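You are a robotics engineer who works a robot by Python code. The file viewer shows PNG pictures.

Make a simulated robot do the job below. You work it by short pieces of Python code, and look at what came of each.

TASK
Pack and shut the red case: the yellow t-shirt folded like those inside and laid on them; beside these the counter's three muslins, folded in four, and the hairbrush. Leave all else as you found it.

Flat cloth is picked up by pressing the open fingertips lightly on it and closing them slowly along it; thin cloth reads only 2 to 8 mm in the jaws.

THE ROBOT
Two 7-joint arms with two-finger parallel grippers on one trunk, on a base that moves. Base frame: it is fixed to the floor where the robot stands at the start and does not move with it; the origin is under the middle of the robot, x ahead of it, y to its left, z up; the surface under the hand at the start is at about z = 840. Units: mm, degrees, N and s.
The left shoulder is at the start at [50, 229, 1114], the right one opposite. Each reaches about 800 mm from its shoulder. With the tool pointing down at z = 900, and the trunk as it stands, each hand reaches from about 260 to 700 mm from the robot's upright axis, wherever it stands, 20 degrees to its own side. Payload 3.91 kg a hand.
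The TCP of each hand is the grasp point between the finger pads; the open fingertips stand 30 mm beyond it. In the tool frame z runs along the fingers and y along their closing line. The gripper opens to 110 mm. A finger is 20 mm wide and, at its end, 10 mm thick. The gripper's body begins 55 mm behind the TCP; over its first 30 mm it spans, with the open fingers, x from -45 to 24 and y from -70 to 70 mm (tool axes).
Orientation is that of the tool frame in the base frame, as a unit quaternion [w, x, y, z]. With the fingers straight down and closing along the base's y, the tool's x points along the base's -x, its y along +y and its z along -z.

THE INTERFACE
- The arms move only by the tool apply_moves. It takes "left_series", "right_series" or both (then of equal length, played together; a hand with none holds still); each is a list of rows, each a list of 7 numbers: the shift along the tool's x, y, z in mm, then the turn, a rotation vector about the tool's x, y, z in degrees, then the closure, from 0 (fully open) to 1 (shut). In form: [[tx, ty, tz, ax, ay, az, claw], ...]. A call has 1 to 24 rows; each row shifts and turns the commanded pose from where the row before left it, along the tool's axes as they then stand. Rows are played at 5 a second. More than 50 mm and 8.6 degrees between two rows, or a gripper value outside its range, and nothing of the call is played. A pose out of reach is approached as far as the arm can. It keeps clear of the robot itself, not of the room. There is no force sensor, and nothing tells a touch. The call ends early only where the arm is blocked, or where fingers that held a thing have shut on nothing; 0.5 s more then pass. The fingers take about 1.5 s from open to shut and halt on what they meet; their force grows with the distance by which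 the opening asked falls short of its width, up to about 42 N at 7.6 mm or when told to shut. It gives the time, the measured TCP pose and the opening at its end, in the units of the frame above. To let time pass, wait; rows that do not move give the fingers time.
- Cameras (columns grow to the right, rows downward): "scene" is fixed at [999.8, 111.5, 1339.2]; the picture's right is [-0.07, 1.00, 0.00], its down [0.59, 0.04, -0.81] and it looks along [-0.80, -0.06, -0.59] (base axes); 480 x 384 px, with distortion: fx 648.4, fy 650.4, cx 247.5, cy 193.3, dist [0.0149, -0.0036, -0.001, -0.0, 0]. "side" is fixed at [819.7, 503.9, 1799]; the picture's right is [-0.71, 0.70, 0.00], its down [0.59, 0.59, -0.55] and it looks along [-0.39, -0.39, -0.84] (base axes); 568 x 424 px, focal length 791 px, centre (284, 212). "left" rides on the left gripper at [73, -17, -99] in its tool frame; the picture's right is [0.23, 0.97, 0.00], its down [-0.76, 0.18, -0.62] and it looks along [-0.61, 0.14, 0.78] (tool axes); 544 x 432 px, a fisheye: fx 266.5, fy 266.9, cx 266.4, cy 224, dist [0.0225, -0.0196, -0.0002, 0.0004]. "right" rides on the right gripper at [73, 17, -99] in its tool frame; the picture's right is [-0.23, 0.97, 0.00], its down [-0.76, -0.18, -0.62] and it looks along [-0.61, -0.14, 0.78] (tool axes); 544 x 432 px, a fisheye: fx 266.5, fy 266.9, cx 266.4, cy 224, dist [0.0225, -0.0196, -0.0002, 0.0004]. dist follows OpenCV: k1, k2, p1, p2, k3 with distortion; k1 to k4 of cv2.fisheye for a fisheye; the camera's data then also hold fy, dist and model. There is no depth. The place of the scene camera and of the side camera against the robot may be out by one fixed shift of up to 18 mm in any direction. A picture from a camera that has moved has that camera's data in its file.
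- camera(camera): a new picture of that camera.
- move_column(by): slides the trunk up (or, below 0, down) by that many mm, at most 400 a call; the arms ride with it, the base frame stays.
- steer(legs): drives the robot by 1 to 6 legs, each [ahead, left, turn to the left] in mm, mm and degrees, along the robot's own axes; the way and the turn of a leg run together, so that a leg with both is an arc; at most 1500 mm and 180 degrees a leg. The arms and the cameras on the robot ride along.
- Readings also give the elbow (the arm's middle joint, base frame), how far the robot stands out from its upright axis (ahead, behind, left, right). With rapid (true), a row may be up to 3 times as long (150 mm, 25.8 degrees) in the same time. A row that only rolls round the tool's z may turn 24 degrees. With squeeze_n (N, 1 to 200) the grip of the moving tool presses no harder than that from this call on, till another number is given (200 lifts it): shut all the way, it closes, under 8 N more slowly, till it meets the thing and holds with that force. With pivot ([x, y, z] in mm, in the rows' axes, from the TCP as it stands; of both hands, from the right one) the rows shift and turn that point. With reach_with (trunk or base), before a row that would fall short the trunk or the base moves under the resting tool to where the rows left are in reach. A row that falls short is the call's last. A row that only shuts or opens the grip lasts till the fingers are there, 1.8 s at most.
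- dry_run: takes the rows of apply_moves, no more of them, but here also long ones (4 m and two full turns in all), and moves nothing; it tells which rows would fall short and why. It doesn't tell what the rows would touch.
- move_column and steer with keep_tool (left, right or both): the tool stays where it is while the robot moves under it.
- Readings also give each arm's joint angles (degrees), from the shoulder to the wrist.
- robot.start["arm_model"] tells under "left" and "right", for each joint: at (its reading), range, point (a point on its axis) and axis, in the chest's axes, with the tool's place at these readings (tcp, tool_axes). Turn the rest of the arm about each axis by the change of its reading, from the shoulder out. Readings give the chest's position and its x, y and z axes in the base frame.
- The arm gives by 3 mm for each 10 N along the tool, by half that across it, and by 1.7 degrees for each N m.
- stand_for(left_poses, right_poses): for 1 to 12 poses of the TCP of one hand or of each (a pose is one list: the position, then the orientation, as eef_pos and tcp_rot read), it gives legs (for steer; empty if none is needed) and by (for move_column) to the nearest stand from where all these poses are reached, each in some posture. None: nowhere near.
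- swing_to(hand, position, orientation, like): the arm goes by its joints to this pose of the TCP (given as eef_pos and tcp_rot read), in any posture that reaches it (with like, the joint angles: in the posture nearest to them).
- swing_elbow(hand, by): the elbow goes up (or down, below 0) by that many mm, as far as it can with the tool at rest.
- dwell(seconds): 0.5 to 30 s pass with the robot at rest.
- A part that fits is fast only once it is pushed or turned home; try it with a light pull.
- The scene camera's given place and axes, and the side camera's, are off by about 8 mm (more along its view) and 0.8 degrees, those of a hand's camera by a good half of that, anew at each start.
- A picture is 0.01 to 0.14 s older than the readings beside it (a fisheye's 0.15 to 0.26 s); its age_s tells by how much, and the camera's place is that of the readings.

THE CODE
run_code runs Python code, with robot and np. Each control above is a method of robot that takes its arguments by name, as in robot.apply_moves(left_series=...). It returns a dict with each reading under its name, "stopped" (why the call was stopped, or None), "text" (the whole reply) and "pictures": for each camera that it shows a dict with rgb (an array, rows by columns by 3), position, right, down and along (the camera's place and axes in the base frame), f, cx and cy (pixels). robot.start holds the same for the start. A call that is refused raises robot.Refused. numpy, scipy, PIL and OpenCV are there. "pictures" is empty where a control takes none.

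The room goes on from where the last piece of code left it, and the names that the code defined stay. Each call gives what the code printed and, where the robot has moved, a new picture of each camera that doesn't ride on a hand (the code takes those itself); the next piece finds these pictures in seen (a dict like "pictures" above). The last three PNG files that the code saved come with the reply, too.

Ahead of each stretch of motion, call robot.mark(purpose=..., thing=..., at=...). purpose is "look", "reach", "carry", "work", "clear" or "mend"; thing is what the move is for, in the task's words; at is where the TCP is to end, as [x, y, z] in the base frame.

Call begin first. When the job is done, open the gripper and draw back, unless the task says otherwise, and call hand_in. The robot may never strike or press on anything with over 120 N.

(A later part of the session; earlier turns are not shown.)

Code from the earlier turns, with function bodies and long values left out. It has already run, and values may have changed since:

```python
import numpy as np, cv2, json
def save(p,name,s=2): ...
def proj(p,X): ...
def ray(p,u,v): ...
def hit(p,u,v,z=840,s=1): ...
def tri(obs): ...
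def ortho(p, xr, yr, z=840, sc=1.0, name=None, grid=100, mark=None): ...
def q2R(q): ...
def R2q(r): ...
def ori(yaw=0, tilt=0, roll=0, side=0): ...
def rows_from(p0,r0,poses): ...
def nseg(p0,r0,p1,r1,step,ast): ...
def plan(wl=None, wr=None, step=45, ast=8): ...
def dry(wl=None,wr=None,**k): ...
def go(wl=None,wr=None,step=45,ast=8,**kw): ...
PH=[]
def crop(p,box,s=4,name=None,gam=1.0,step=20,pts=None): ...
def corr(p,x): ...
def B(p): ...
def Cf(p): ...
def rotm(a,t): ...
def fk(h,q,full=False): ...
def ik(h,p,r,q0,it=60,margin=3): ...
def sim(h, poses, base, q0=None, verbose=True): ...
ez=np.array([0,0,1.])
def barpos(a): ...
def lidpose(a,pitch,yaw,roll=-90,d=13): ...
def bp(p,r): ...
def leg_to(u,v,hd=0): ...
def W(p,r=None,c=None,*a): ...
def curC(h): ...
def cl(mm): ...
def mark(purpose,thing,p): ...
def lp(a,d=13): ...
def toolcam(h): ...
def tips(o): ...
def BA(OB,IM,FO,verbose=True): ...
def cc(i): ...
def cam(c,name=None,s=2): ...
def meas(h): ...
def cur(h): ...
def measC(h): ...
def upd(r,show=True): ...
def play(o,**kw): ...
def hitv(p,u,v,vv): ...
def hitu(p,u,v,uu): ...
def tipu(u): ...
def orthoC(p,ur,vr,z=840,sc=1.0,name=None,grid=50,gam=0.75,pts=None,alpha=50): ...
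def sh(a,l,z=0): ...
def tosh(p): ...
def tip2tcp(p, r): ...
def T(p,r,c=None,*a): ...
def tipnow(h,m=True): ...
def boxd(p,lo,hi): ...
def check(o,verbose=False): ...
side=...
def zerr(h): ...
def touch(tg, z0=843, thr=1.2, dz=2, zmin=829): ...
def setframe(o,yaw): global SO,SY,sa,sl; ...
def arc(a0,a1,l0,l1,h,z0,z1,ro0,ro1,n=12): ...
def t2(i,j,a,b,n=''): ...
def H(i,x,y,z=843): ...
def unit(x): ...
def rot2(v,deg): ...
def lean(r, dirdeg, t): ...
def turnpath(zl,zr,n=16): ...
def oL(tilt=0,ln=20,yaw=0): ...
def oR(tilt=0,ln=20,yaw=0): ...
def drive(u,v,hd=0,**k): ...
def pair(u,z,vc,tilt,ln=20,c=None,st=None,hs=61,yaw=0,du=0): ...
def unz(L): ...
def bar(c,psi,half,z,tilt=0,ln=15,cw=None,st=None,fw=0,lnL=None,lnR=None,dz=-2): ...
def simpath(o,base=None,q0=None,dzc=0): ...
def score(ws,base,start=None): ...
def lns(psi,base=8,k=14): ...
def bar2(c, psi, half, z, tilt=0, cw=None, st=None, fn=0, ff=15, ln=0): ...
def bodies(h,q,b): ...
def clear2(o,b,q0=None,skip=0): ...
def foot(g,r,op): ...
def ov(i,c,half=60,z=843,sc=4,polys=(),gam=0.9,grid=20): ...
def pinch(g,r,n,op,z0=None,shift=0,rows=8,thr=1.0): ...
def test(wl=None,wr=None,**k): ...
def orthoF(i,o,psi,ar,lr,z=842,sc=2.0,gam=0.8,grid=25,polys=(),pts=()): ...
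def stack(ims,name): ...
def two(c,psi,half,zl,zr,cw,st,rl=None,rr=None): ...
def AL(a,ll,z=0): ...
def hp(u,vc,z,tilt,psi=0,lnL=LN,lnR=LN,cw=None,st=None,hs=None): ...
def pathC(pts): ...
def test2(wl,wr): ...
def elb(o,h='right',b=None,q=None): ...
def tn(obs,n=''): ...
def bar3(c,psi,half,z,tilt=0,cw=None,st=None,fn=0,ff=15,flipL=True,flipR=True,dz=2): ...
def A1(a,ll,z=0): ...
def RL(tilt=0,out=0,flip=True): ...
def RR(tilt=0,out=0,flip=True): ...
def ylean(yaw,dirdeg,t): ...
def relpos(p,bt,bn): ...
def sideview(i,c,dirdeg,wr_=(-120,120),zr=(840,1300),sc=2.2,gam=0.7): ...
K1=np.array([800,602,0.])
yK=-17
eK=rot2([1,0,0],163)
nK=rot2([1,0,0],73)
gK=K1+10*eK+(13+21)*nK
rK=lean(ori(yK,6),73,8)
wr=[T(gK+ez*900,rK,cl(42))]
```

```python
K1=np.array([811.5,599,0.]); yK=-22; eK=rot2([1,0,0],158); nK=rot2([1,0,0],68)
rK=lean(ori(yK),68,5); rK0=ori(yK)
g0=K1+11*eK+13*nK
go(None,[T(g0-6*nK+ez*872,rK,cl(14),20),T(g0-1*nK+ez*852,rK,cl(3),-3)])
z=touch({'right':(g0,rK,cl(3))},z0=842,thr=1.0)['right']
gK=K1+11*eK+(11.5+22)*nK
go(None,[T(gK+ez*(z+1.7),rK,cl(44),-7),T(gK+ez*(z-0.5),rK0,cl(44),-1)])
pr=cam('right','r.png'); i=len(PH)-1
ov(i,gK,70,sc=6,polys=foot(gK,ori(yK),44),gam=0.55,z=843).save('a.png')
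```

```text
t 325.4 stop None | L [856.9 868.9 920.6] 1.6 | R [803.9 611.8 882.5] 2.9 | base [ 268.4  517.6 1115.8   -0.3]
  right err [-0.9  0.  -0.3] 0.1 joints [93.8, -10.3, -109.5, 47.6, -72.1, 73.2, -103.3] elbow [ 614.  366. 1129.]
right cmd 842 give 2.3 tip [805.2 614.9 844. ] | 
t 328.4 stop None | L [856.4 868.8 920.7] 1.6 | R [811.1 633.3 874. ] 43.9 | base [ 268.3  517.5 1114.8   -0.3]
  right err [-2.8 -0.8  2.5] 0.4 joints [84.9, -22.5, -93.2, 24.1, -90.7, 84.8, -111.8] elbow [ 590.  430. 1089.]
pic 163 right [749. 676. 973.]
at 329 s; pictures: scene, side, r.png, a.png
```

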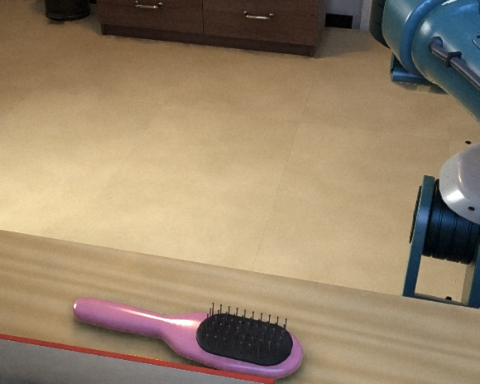

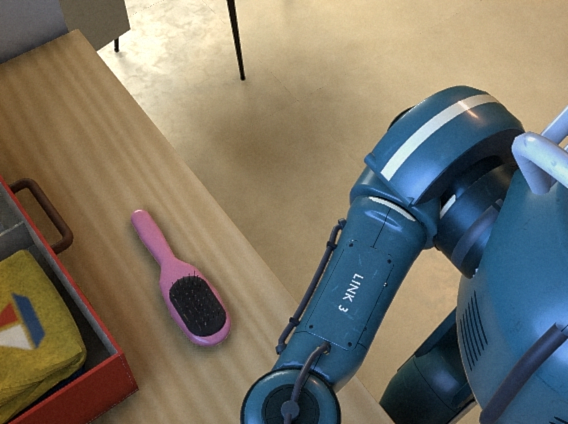

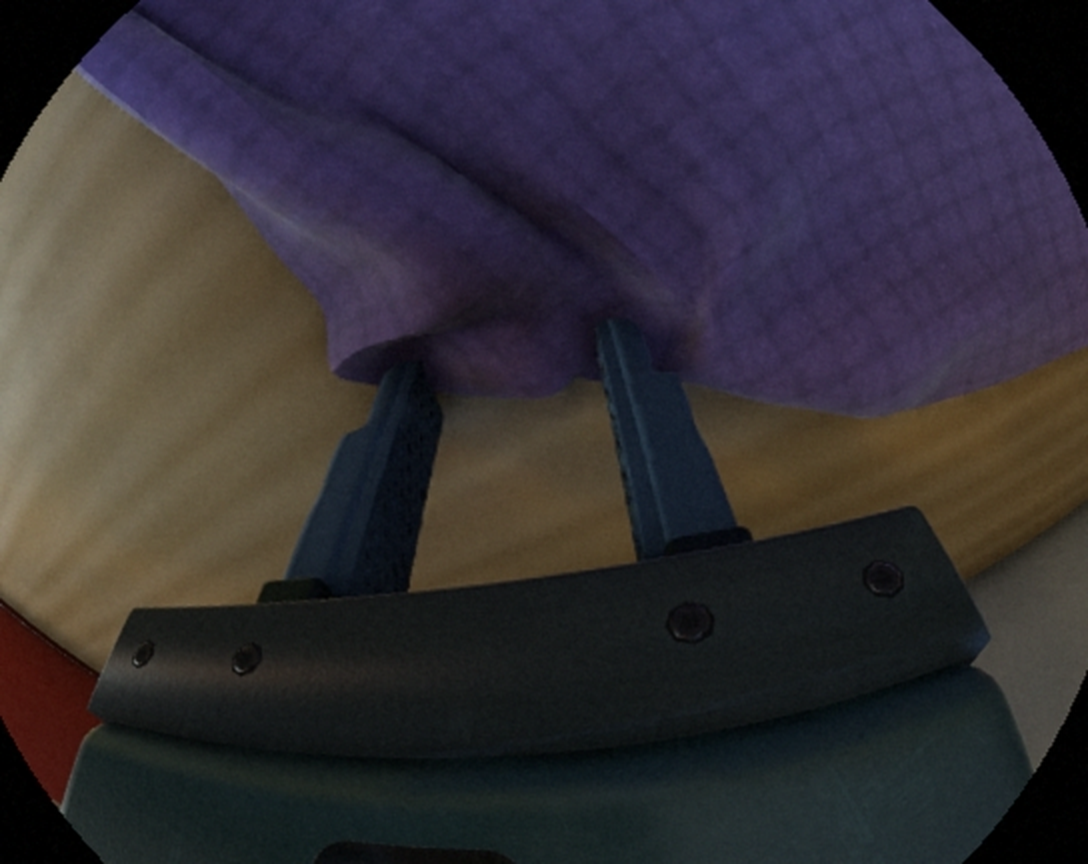

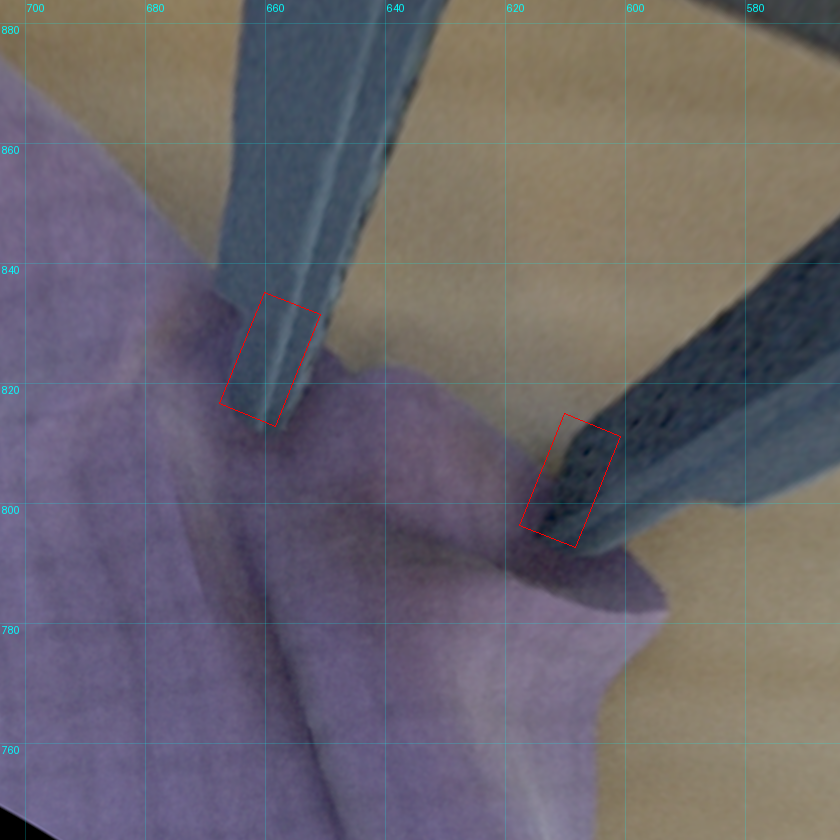

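```python
crop(cc(163),(140,90,380,230),5,'a.png',gam=0.5)
pl=cam('left'); crop(pl,(190,150,400,300),5,'b.png',gam=0.55)
```

```text
pic 164 left [ 886.  920. 1030.]
at 329 s; pictures: a.png, b.png
```

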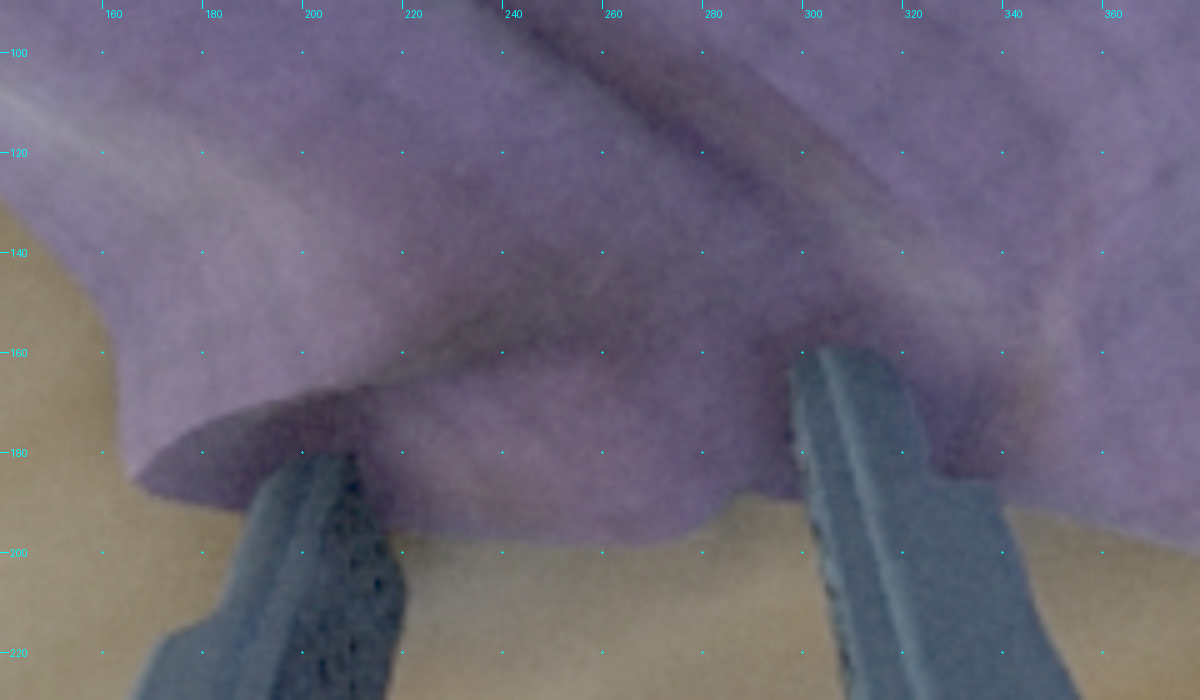

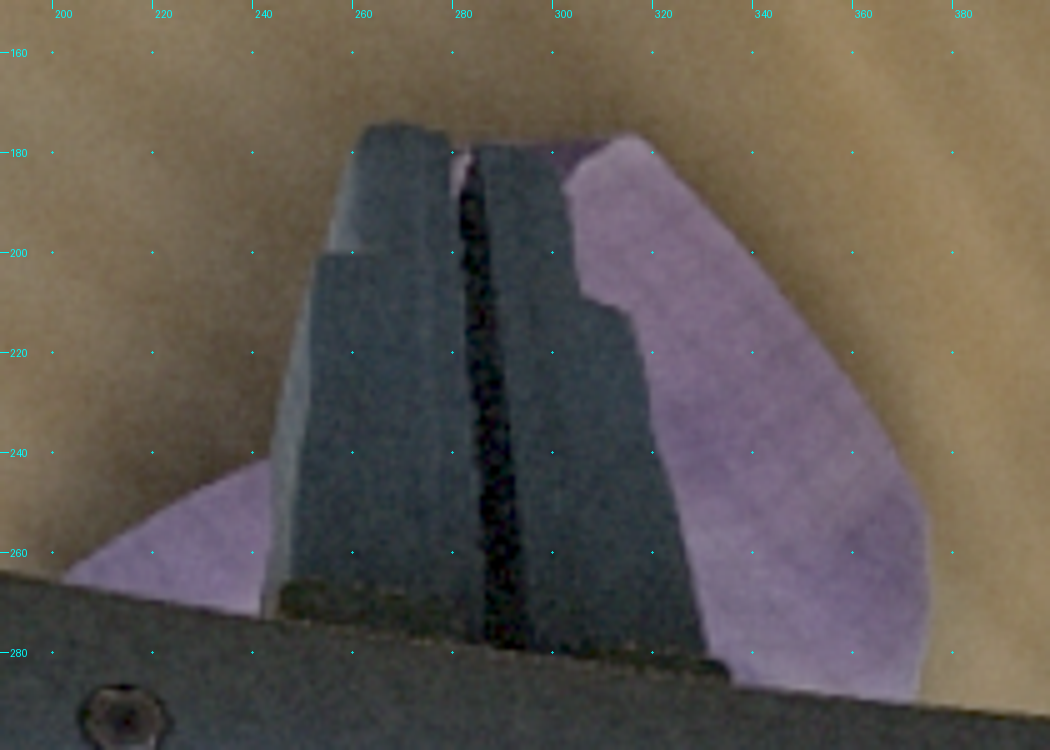

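```python
go(None,[T(gK-10*nK+ez*(z-0.5),rK0,1.0,-8)])
pr=cam('right','r.png'); print(tipnow('left'),tipnow('right'))
```

```text
t 330.5 stop None | L [856.7 868.9 920.7] 1.6 | R [809.1 625.6 873.8] 9.2 | base [ 268.3  517.5 1114.5   -0.3]
  right err [-1.   0.7  2.3] 0.2 joints [85.1, -19.3, -93.3, 29.6, -90.7, 85.2, -109.2] elbow [ 597.  414. 1089.]
pic 165 right [748. 669. 973.]
[863.99251218 868.92049409 888.27648067] [809.06323371 625.57438002 843.77550259]
at 330 s; pictures: scene, side, r.png
```

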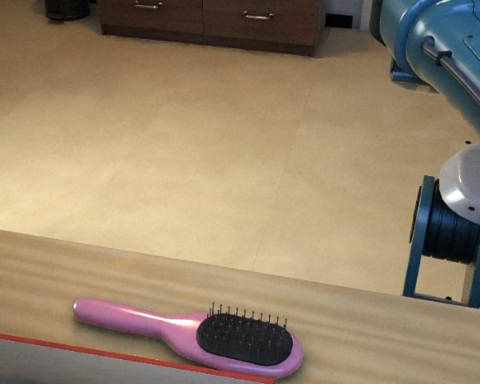

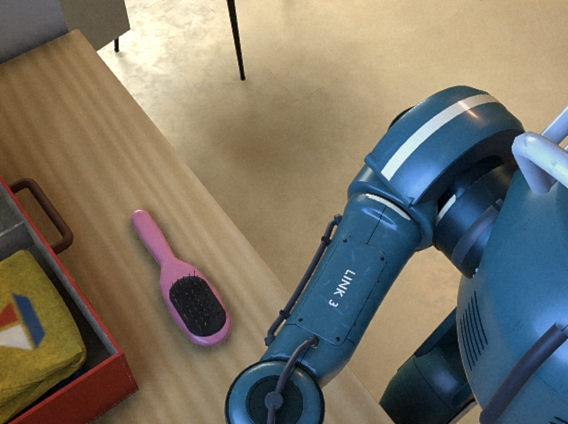

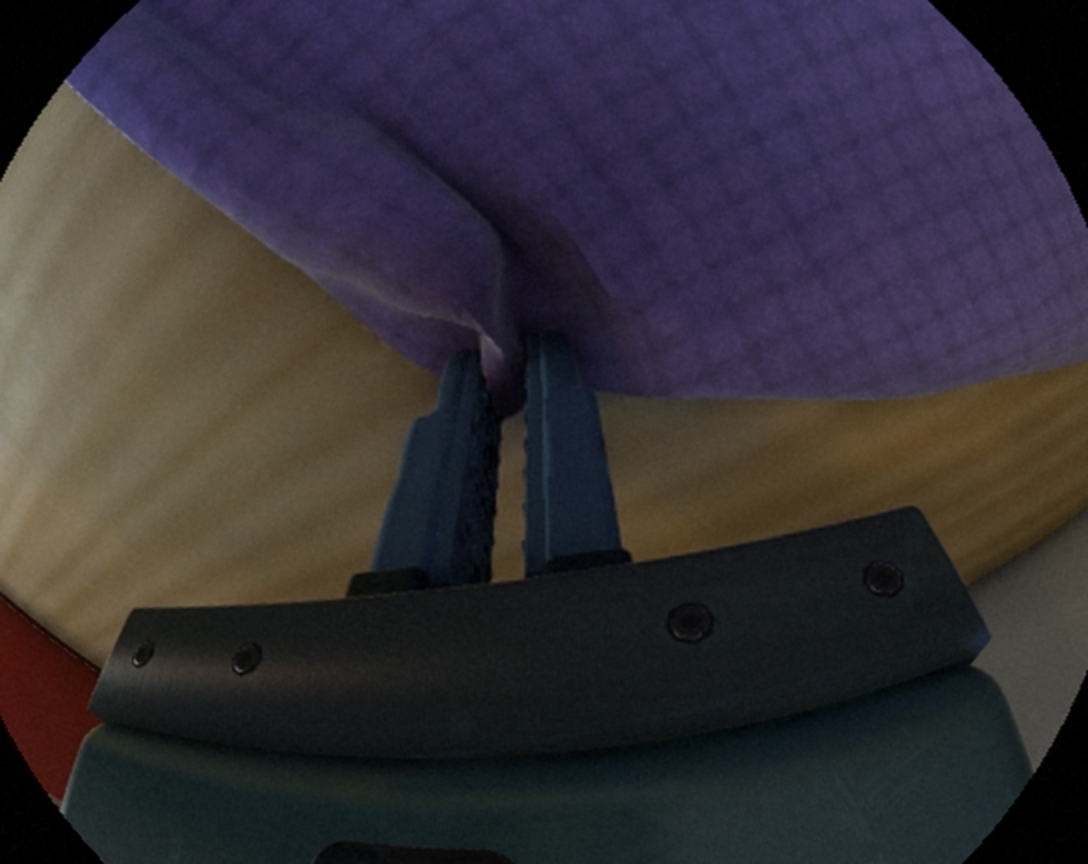

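```python
wl=[T([850,855,930],lean(ori(210),0,14),1.0,25),T([740,790,1070],lean(ori(215),0,16),1.0,40),T([610,740,1175],lean(ori(222),0,18),1.0,40)]
wr=[T([800,618,890],ori(-22,5),1.0,25),T([700,553,1040],ori(-18,12),1.0,40),T([590,502,1150],ori(-14,15),1.0,40)]
mark('work','purple muslin',Cf(wl[-1][0]))
if test(wl,wr):
    go(wl,wr); pl=cam('left','l.png'); pr=cam('right','r.png')
```

```text
left ik 0.0 case 519 (row 8) lid 536 wall/counter 98 q [ 151.   56. -102.  117.  -58.  101.  104.]
right ik 0.1 case 172 (row 3) lid 298 wall/counter 102 q [120.  14. -70. 105. -67. 111. -69.]
hands apart 83 (row 2)
13 rows: every row is in reach
t 333.6 stop None | L [ 600.1  739.2 1207. ] 1.6 | R [ 582.2  503.9 1181.7] 9.1 | base [ 268.4  517.6 1116.7   -0.3]
  left err [-0.6 -0.8 -0.9] 0.1 joints [148.4, 54.8, -99.8, 116.8, -58.7, 100.4, 105.3] elbow [ 422.  993. 1281.]
  right err [-0.3  0.   0.1] 0.3 joints [130.6, 17.4, -81.8, 105.6, -61.2, 101.2, -74.9] elbow [ 539.  219. 1315.]
pic 166 left [ 611.  801. 1315.]
pic 167 right [ 493.  544. 1258.]
at 335 s; pictures: scene, side, l.png, r.png
```

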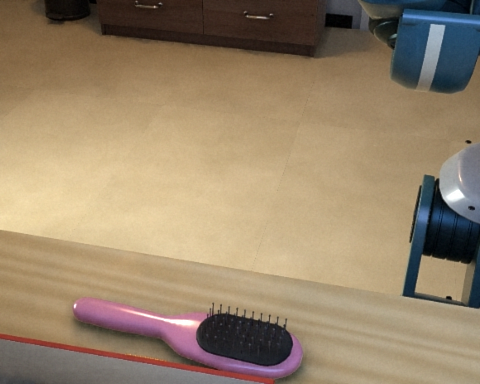

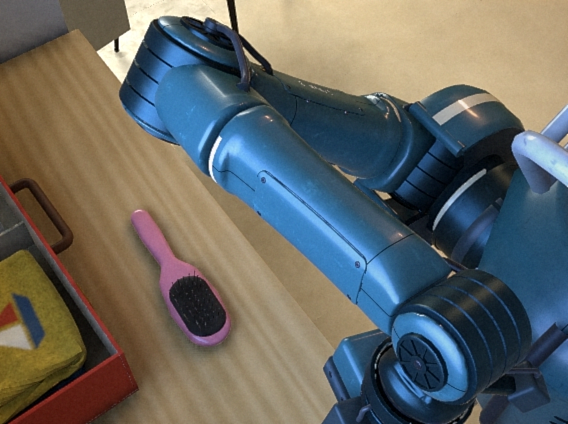

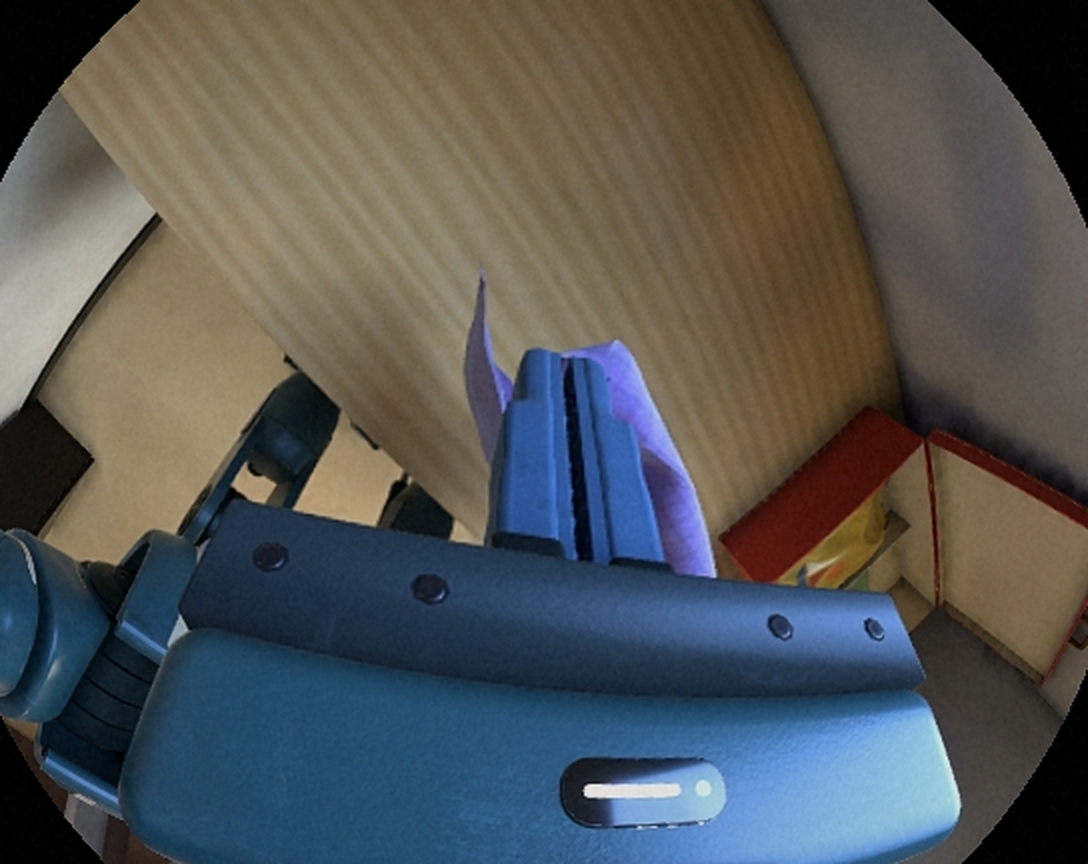

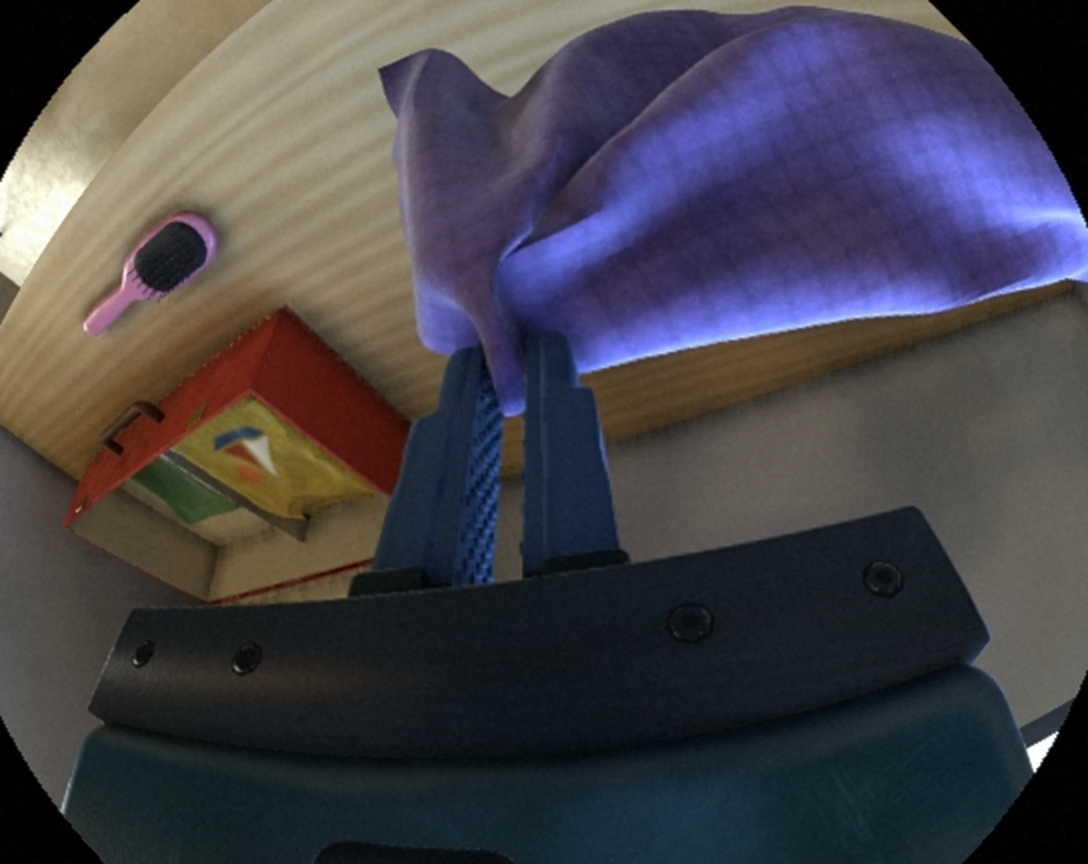

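```python
wl=[T([620,738,1125],lean(ori(222),0,18),1.0,25),T([760,725,990],lean(ori(226),0,16),1.0,30),T([885,712,868],lean(ori(230),0,16),1.0,30)]
wr=[T([598,498,1105],ori(-14,15),1.0,25),T([735,485,980],ori(-12,12),1.0,30),T([858,472,868],ori(-10,12),1.0,30)]
mark('work','purple muslin',Cf(wl[-1][0]))
if test(wl,wr):
    go(wl,wr); pl=cam('left','l.png'); pr=cam('right','r.png'); i=len(PH)-2
    side([orthoC(cc(k),(520,920),(400,800),z=845,sc=1.35,gam=0.6) for k in (i,i+1)],'a.png')
```

```text
left ik 0.0 case 405 (row 15) lid 411 wall/counter 91 q [ 102.   30. -117.   75.  -86.   61.   95.]
right ik 0.0 case 136 (row 15) lid 192 wall/counter 108 q [  95.   10. -105.   66.  -91.   74. -113.]
hands apart 87 (row 0)
16 rows: every row is in reach
t 339.6 stop None | L [876.6 710.3 900.5] 1.6 | R [851.  473.1 899.8] 9.1 | base [ 268.4  517.6 1115.    -0.3]
  left err [-0.1 -1.7 -0.2] 0.2 joints [101.7, 28.7, -116.6, 73.5, -85.2, 61.7, 94.9] elbow [ 592.  883. 1163.]
  right err [-0.8  0.   0.4] 0.2 joints [94.3, 10.7, -103.5, 65.6, -91.8, 74.9, -114.4] elbow [ 619.  254. 1133.]
pic 168 left [ 883.  778. 1005.]
pic 169 right [763. 506. 981.]
at 340 s; pictures: scene, side, l.png, r.png, a.png
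```

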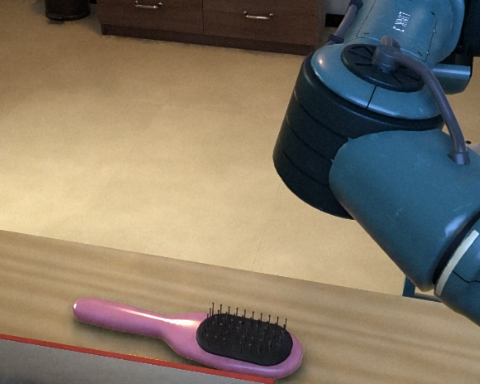

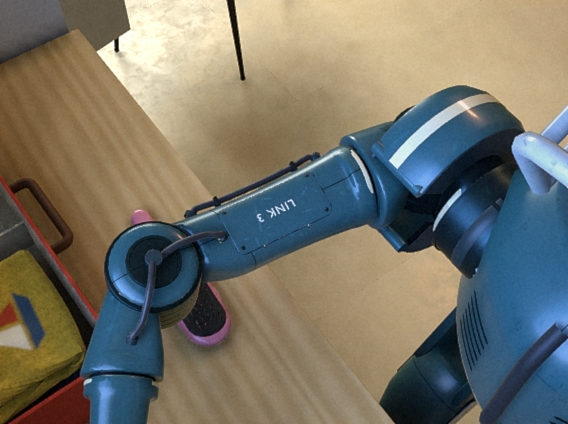

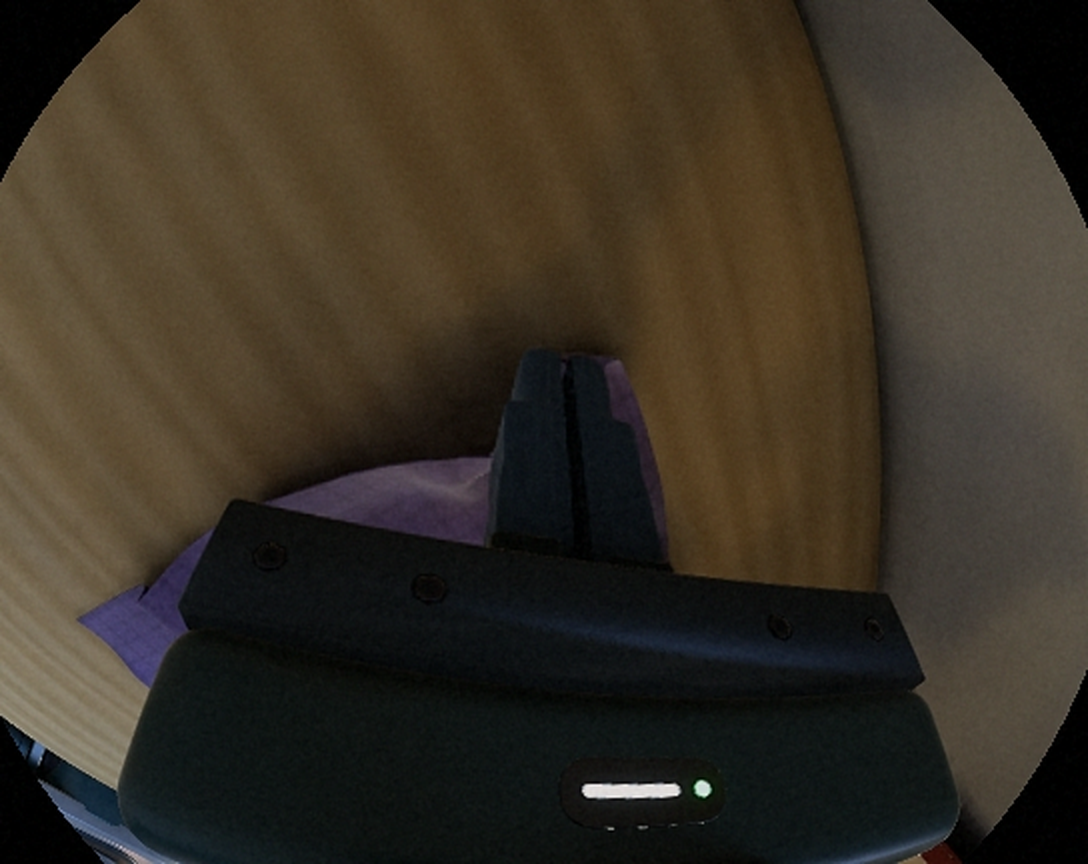

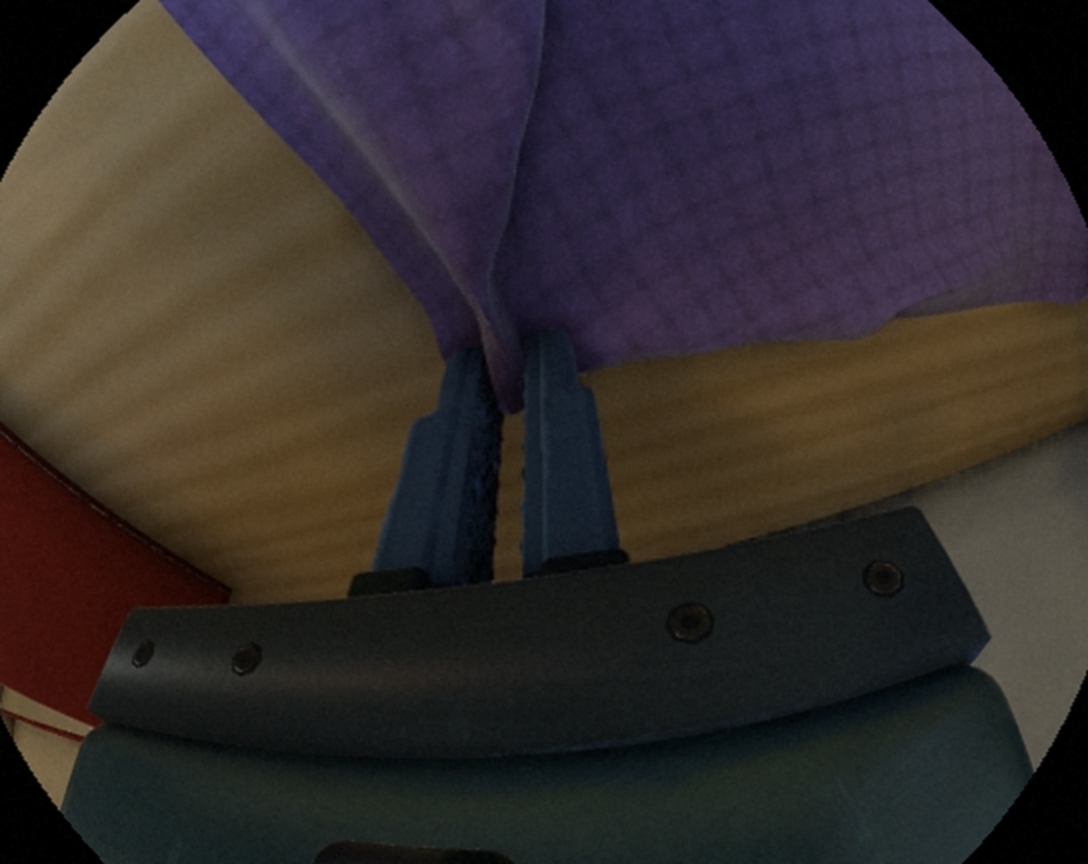

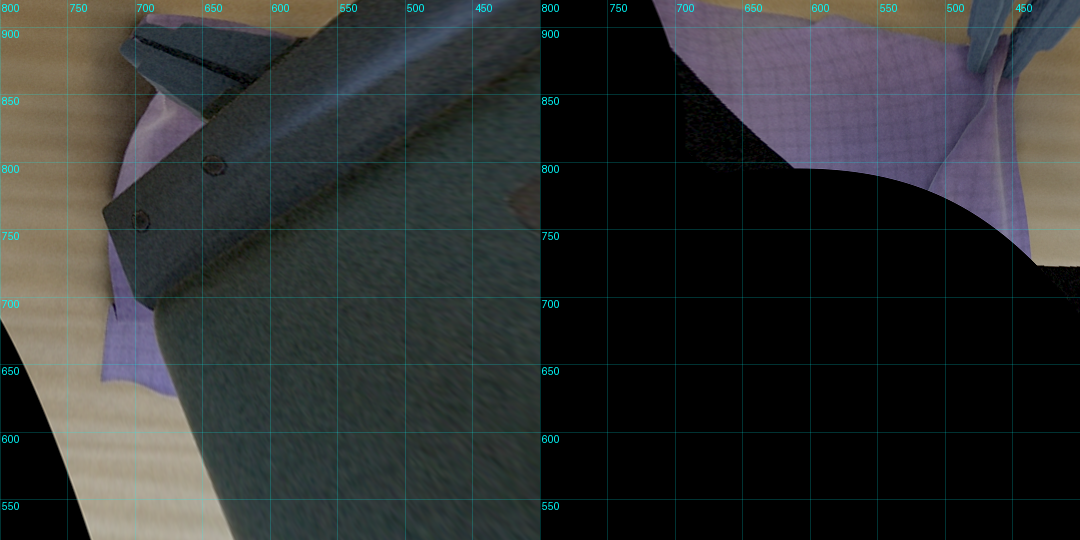

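```python
wl=[T([887,713,868],lean(ori(230),0,16),cl(24),-3),T([875,716,905],lean(ori(234),0,14),cl(32),30),T([675,712,905],ori(262),cl(42))]
wr=[T([859,471,868],ori(-10,12),cl(36),-3),T([850,468,908],ori(-16,10),cl(42),30),T([640,440,935],lean(ori(-92),90,8),cl(42))]
mark('reach','purple muslin',Cf(wl[-1][0]))
if test(wl,wr):
    go(wl,wr); pl=cam('left','l.png'); pr=cam('right','r.png'); i=len(PH)-2
    side([orthoC(cc(k),(520,920),(370,770),z=845,sc=1.35,gam=0.6) for k in (i,i+1)],'a.png')
```

```text
left ik 0.3 case 405 (row 0) lid 411 wall/counter 91 q [ 116.   47. -120.  116.  -78.   74.  145.]
right ik 0.1 case 132 (row 2) lid 191 wall/counter 108 q [104.  37. -98. 118. -78.  77.  -8.]
hands apart 96 (row 0)
15 rows: every row is in reach
t 344.2 stop None | L [675.1 710.2 935.4] 42.1 | R [639.4 435.5 967.2] 42.2 | base [ 268.4  517.6 1116.    -0.3]
  left err [ 0.1 -1.8  0.4] 0.5 joints [116.1, 45.2, -120.1, 114.5, -77.2, 73.1, 145.4] elbow [ 528.  959. 1209.]
  right err [-0.6 -0.3  1.1] 0.3 joints [106.0, 37.4, -100.3, 117.7, -77.0, 75.9, -10.2] elbow [ 560.  120. 1184.]
pic 170 left [ 669.  785. 1034.]
pic 171 right [ 659.  493. 1075.]
at 344 s; pictures: scene, side, l.png, r.png, a.png
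```

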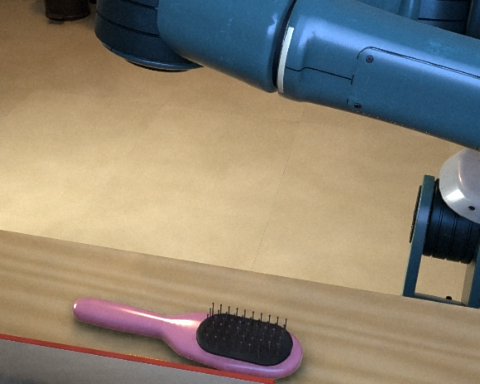

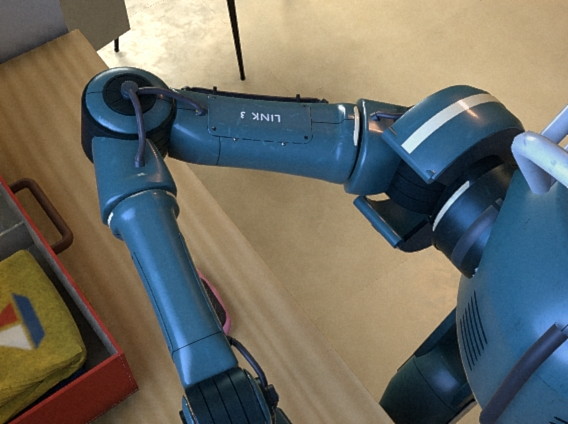

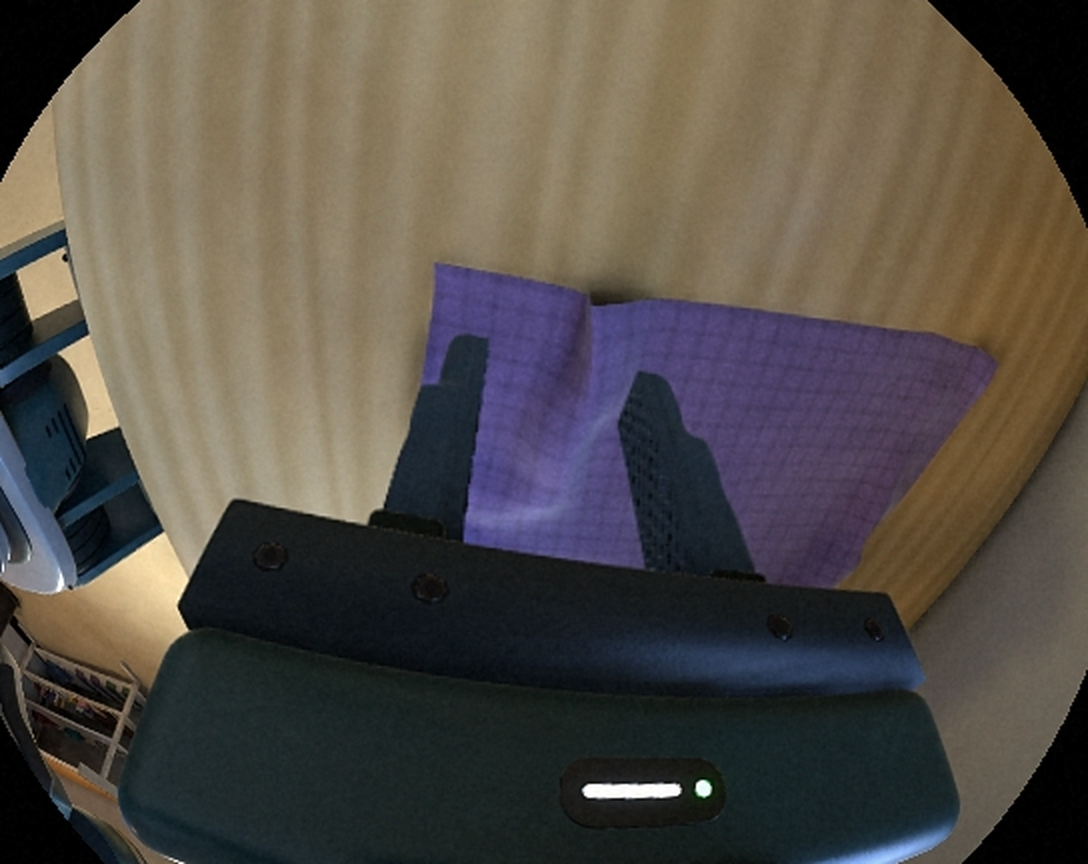

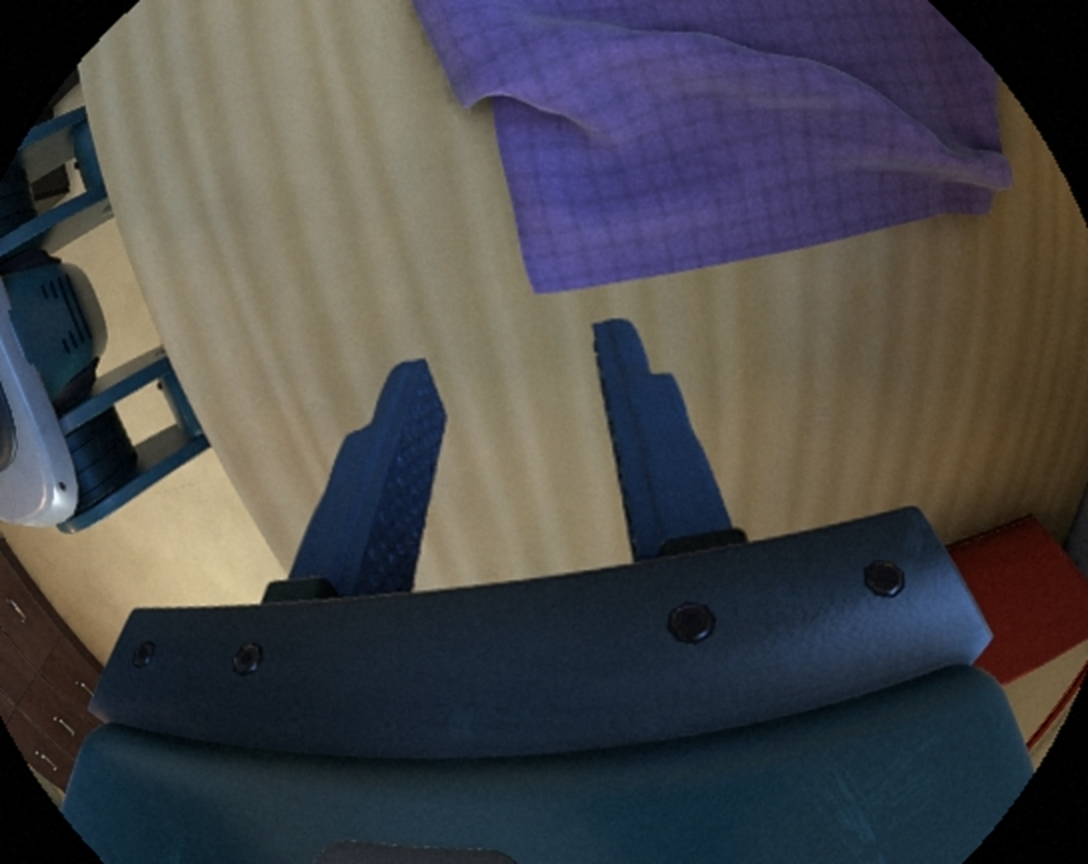

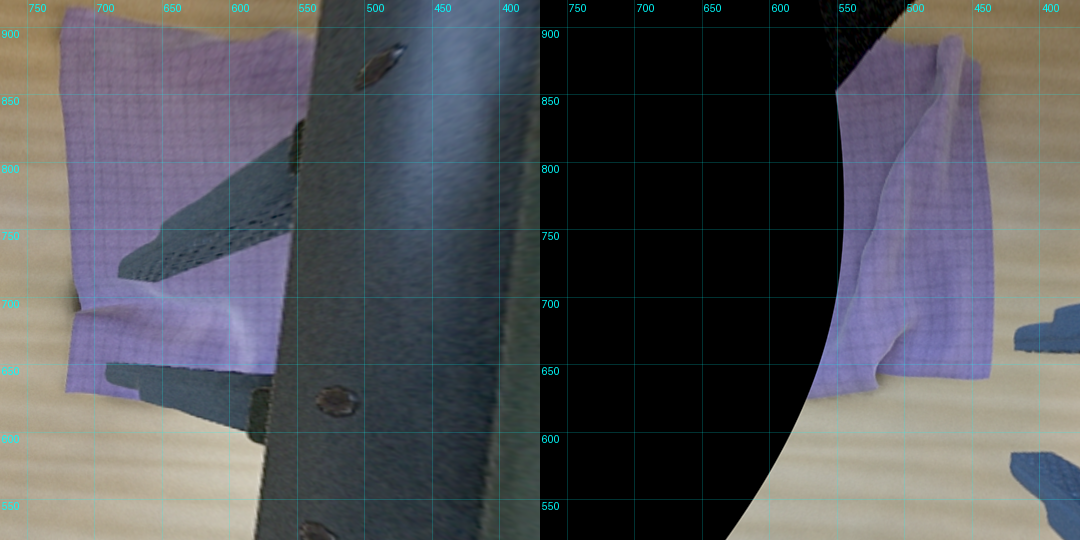

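```python
K3=H(170,436,263,841); K2=H(171,535,293,842); K3[2]=K2[2]=0; print(K3,K2)
n3=rot2([1,0,0],-6); e3=rot2(n3,-90); n2=rot2([1,0,0],-1); e2=rot2(n2,90)
g3=K3+13*e3+(10+20)*n3; g2=K2+13*e2+(10+20)*n2
r3=ori(264); r2=ori(-91)
side([ov(170,g3,60,sc=4,polys=foot(g3,r3,40),gam=0.6,z=842),ov(171,g2,60,sc=4,polys=foot(g2,r2,40),gam=0.6,z=842)],'a.png')
mark('reach','purple muslin',g3+ez*871)
wl=[T(g3+ez*856,r3,cl(40),25)]; wr=[T(g2+ez*860,r2,cl(40),25)]
if test(wl,wr):
    go(wl,wr)
    pl=cam('left'); pr=cam('right'); i=len(PH)-2
    side([ov(i,g3,60,sc=4,polys=foot(g3,r3,40),gam=0.6,z=842),ov(i+1,g2,60,sc=4,polys=foot(g2,r2,40),gam=0.6,z=843)],'b.png')
```

```text
[629.51573133 720.37666882   0.        ] [640.12611505 437.03151283   0.        ]
left ik 0.0 case 424 (row 3) lid 484 wall/counter 101 q [ 112.   46. -124.  119.  -85.   67.  152.]
right ik 0.0 case 134 (row 3) lid 282 wall/counter 105 q [ 100.   26. -108.  108.  -86.   75.   -9.]
hands apart 118 (row 3)
4 rows: every row is in reach
t 345.5 stop None | L [657.8 702.4 885.5] 42.1 | R [669.9 448.9 889.8] 42.2 | base [ 268.3  517.5 1116.    -0.3]
  left err [-0.2 -1.9 -0.5] 0.2 joints [110.8, 44.1, -122.9, 117.8, -84.5, 67.4, 152.7] elbow [ 539.  954. 1189.]
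  right err [-0.4 -0.6 -0.2] 0.4 joints [98.8, 27.1, -106.9, 107.5, -85.8, 75.4, -10.9] elbow [ 593.  168. 1154.]
pic 172 left [650. 777. 984.]
pic 173 right [689. 522. 989.]
at 346 s; pictures: scene, side, a.png, b.png
```

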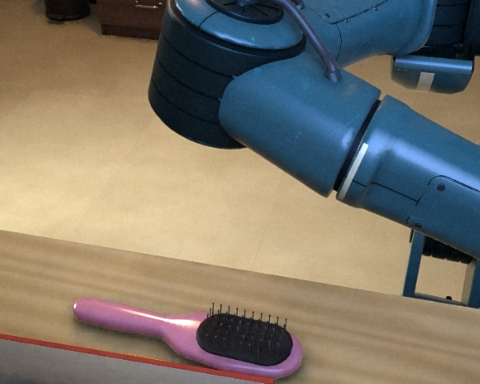

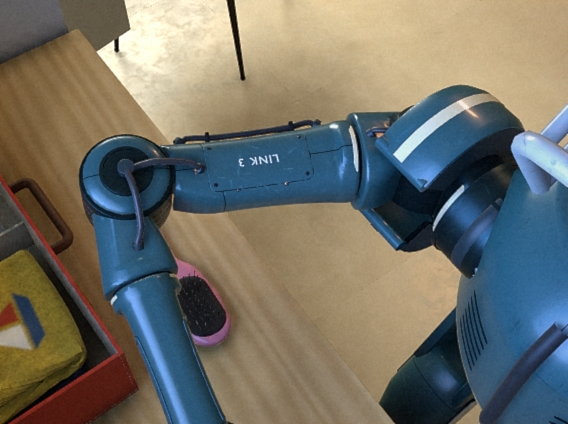

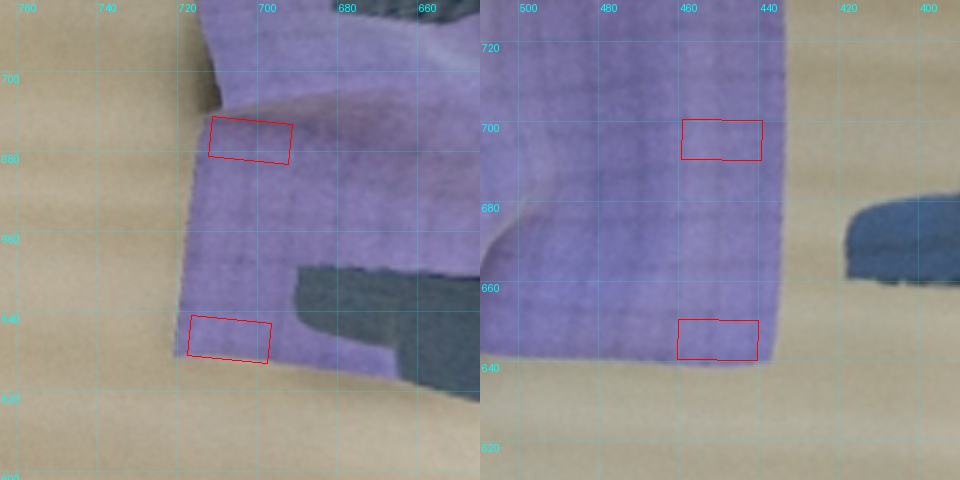

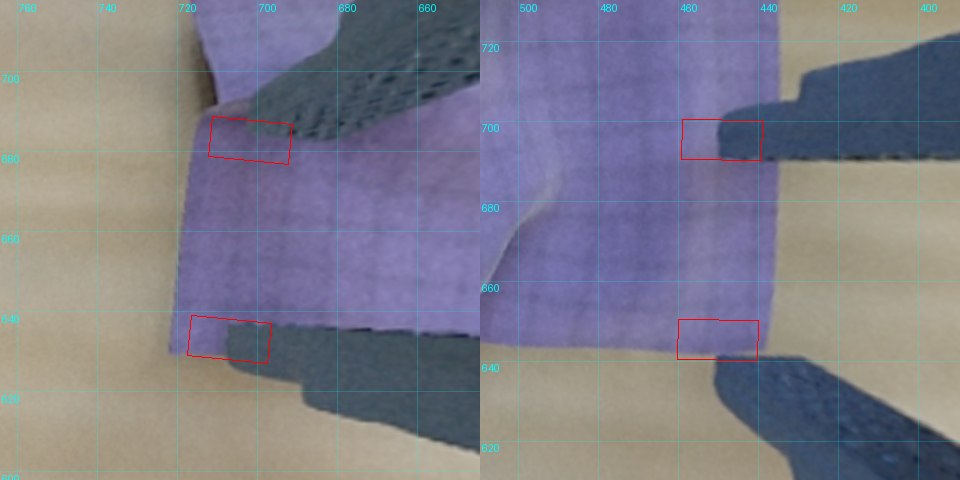

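```python
g3=g3+np.array([0.5,2.5,0]); g2=g2+np.array([2.5,1,0])
zt=pinch({'left':g3,'right':g2},{'left':r3,'right':r2},{'left':n3,'right':n2},{'left':40,'right':40},z0={'left':838.5,'right':841.5},shift=-6,rows=8)
pl=cam('left','l.png'); pr=cam('right','r.png')
```

```text
left cmd 838.5 give 2.1 tip [657.8 704.6 840. ] | right cmd 841.5 give 2.3 tip [671.6 450.5 843.6] | 
t 350.1 stop None | L [652.7 705.5 870.2] 2.1 | R [666.7 450.6 873.5] 2.0 | base [ 268.4  517.6 1116.    -0.3]
  left err [ 0.2 -1.9  1.7] 0.3 joints [109.0, 44.7, -123.8, 118.6, -87.2, 65.8, 153.6] elbow [ 540.  957. 1181.]
  right err [-0.1 -0.   2. ] 0.4 joints [97.1, 26.7, -108.0, 107.9, -88.3, 74.0, -9.8] elbow [ 595.  170. 1145.]
pic 174 left [644. 781. 968.]
pic 175 right [684. 524. 972.]
at 350 s; pictures: scene, side, l.png, r.png
```

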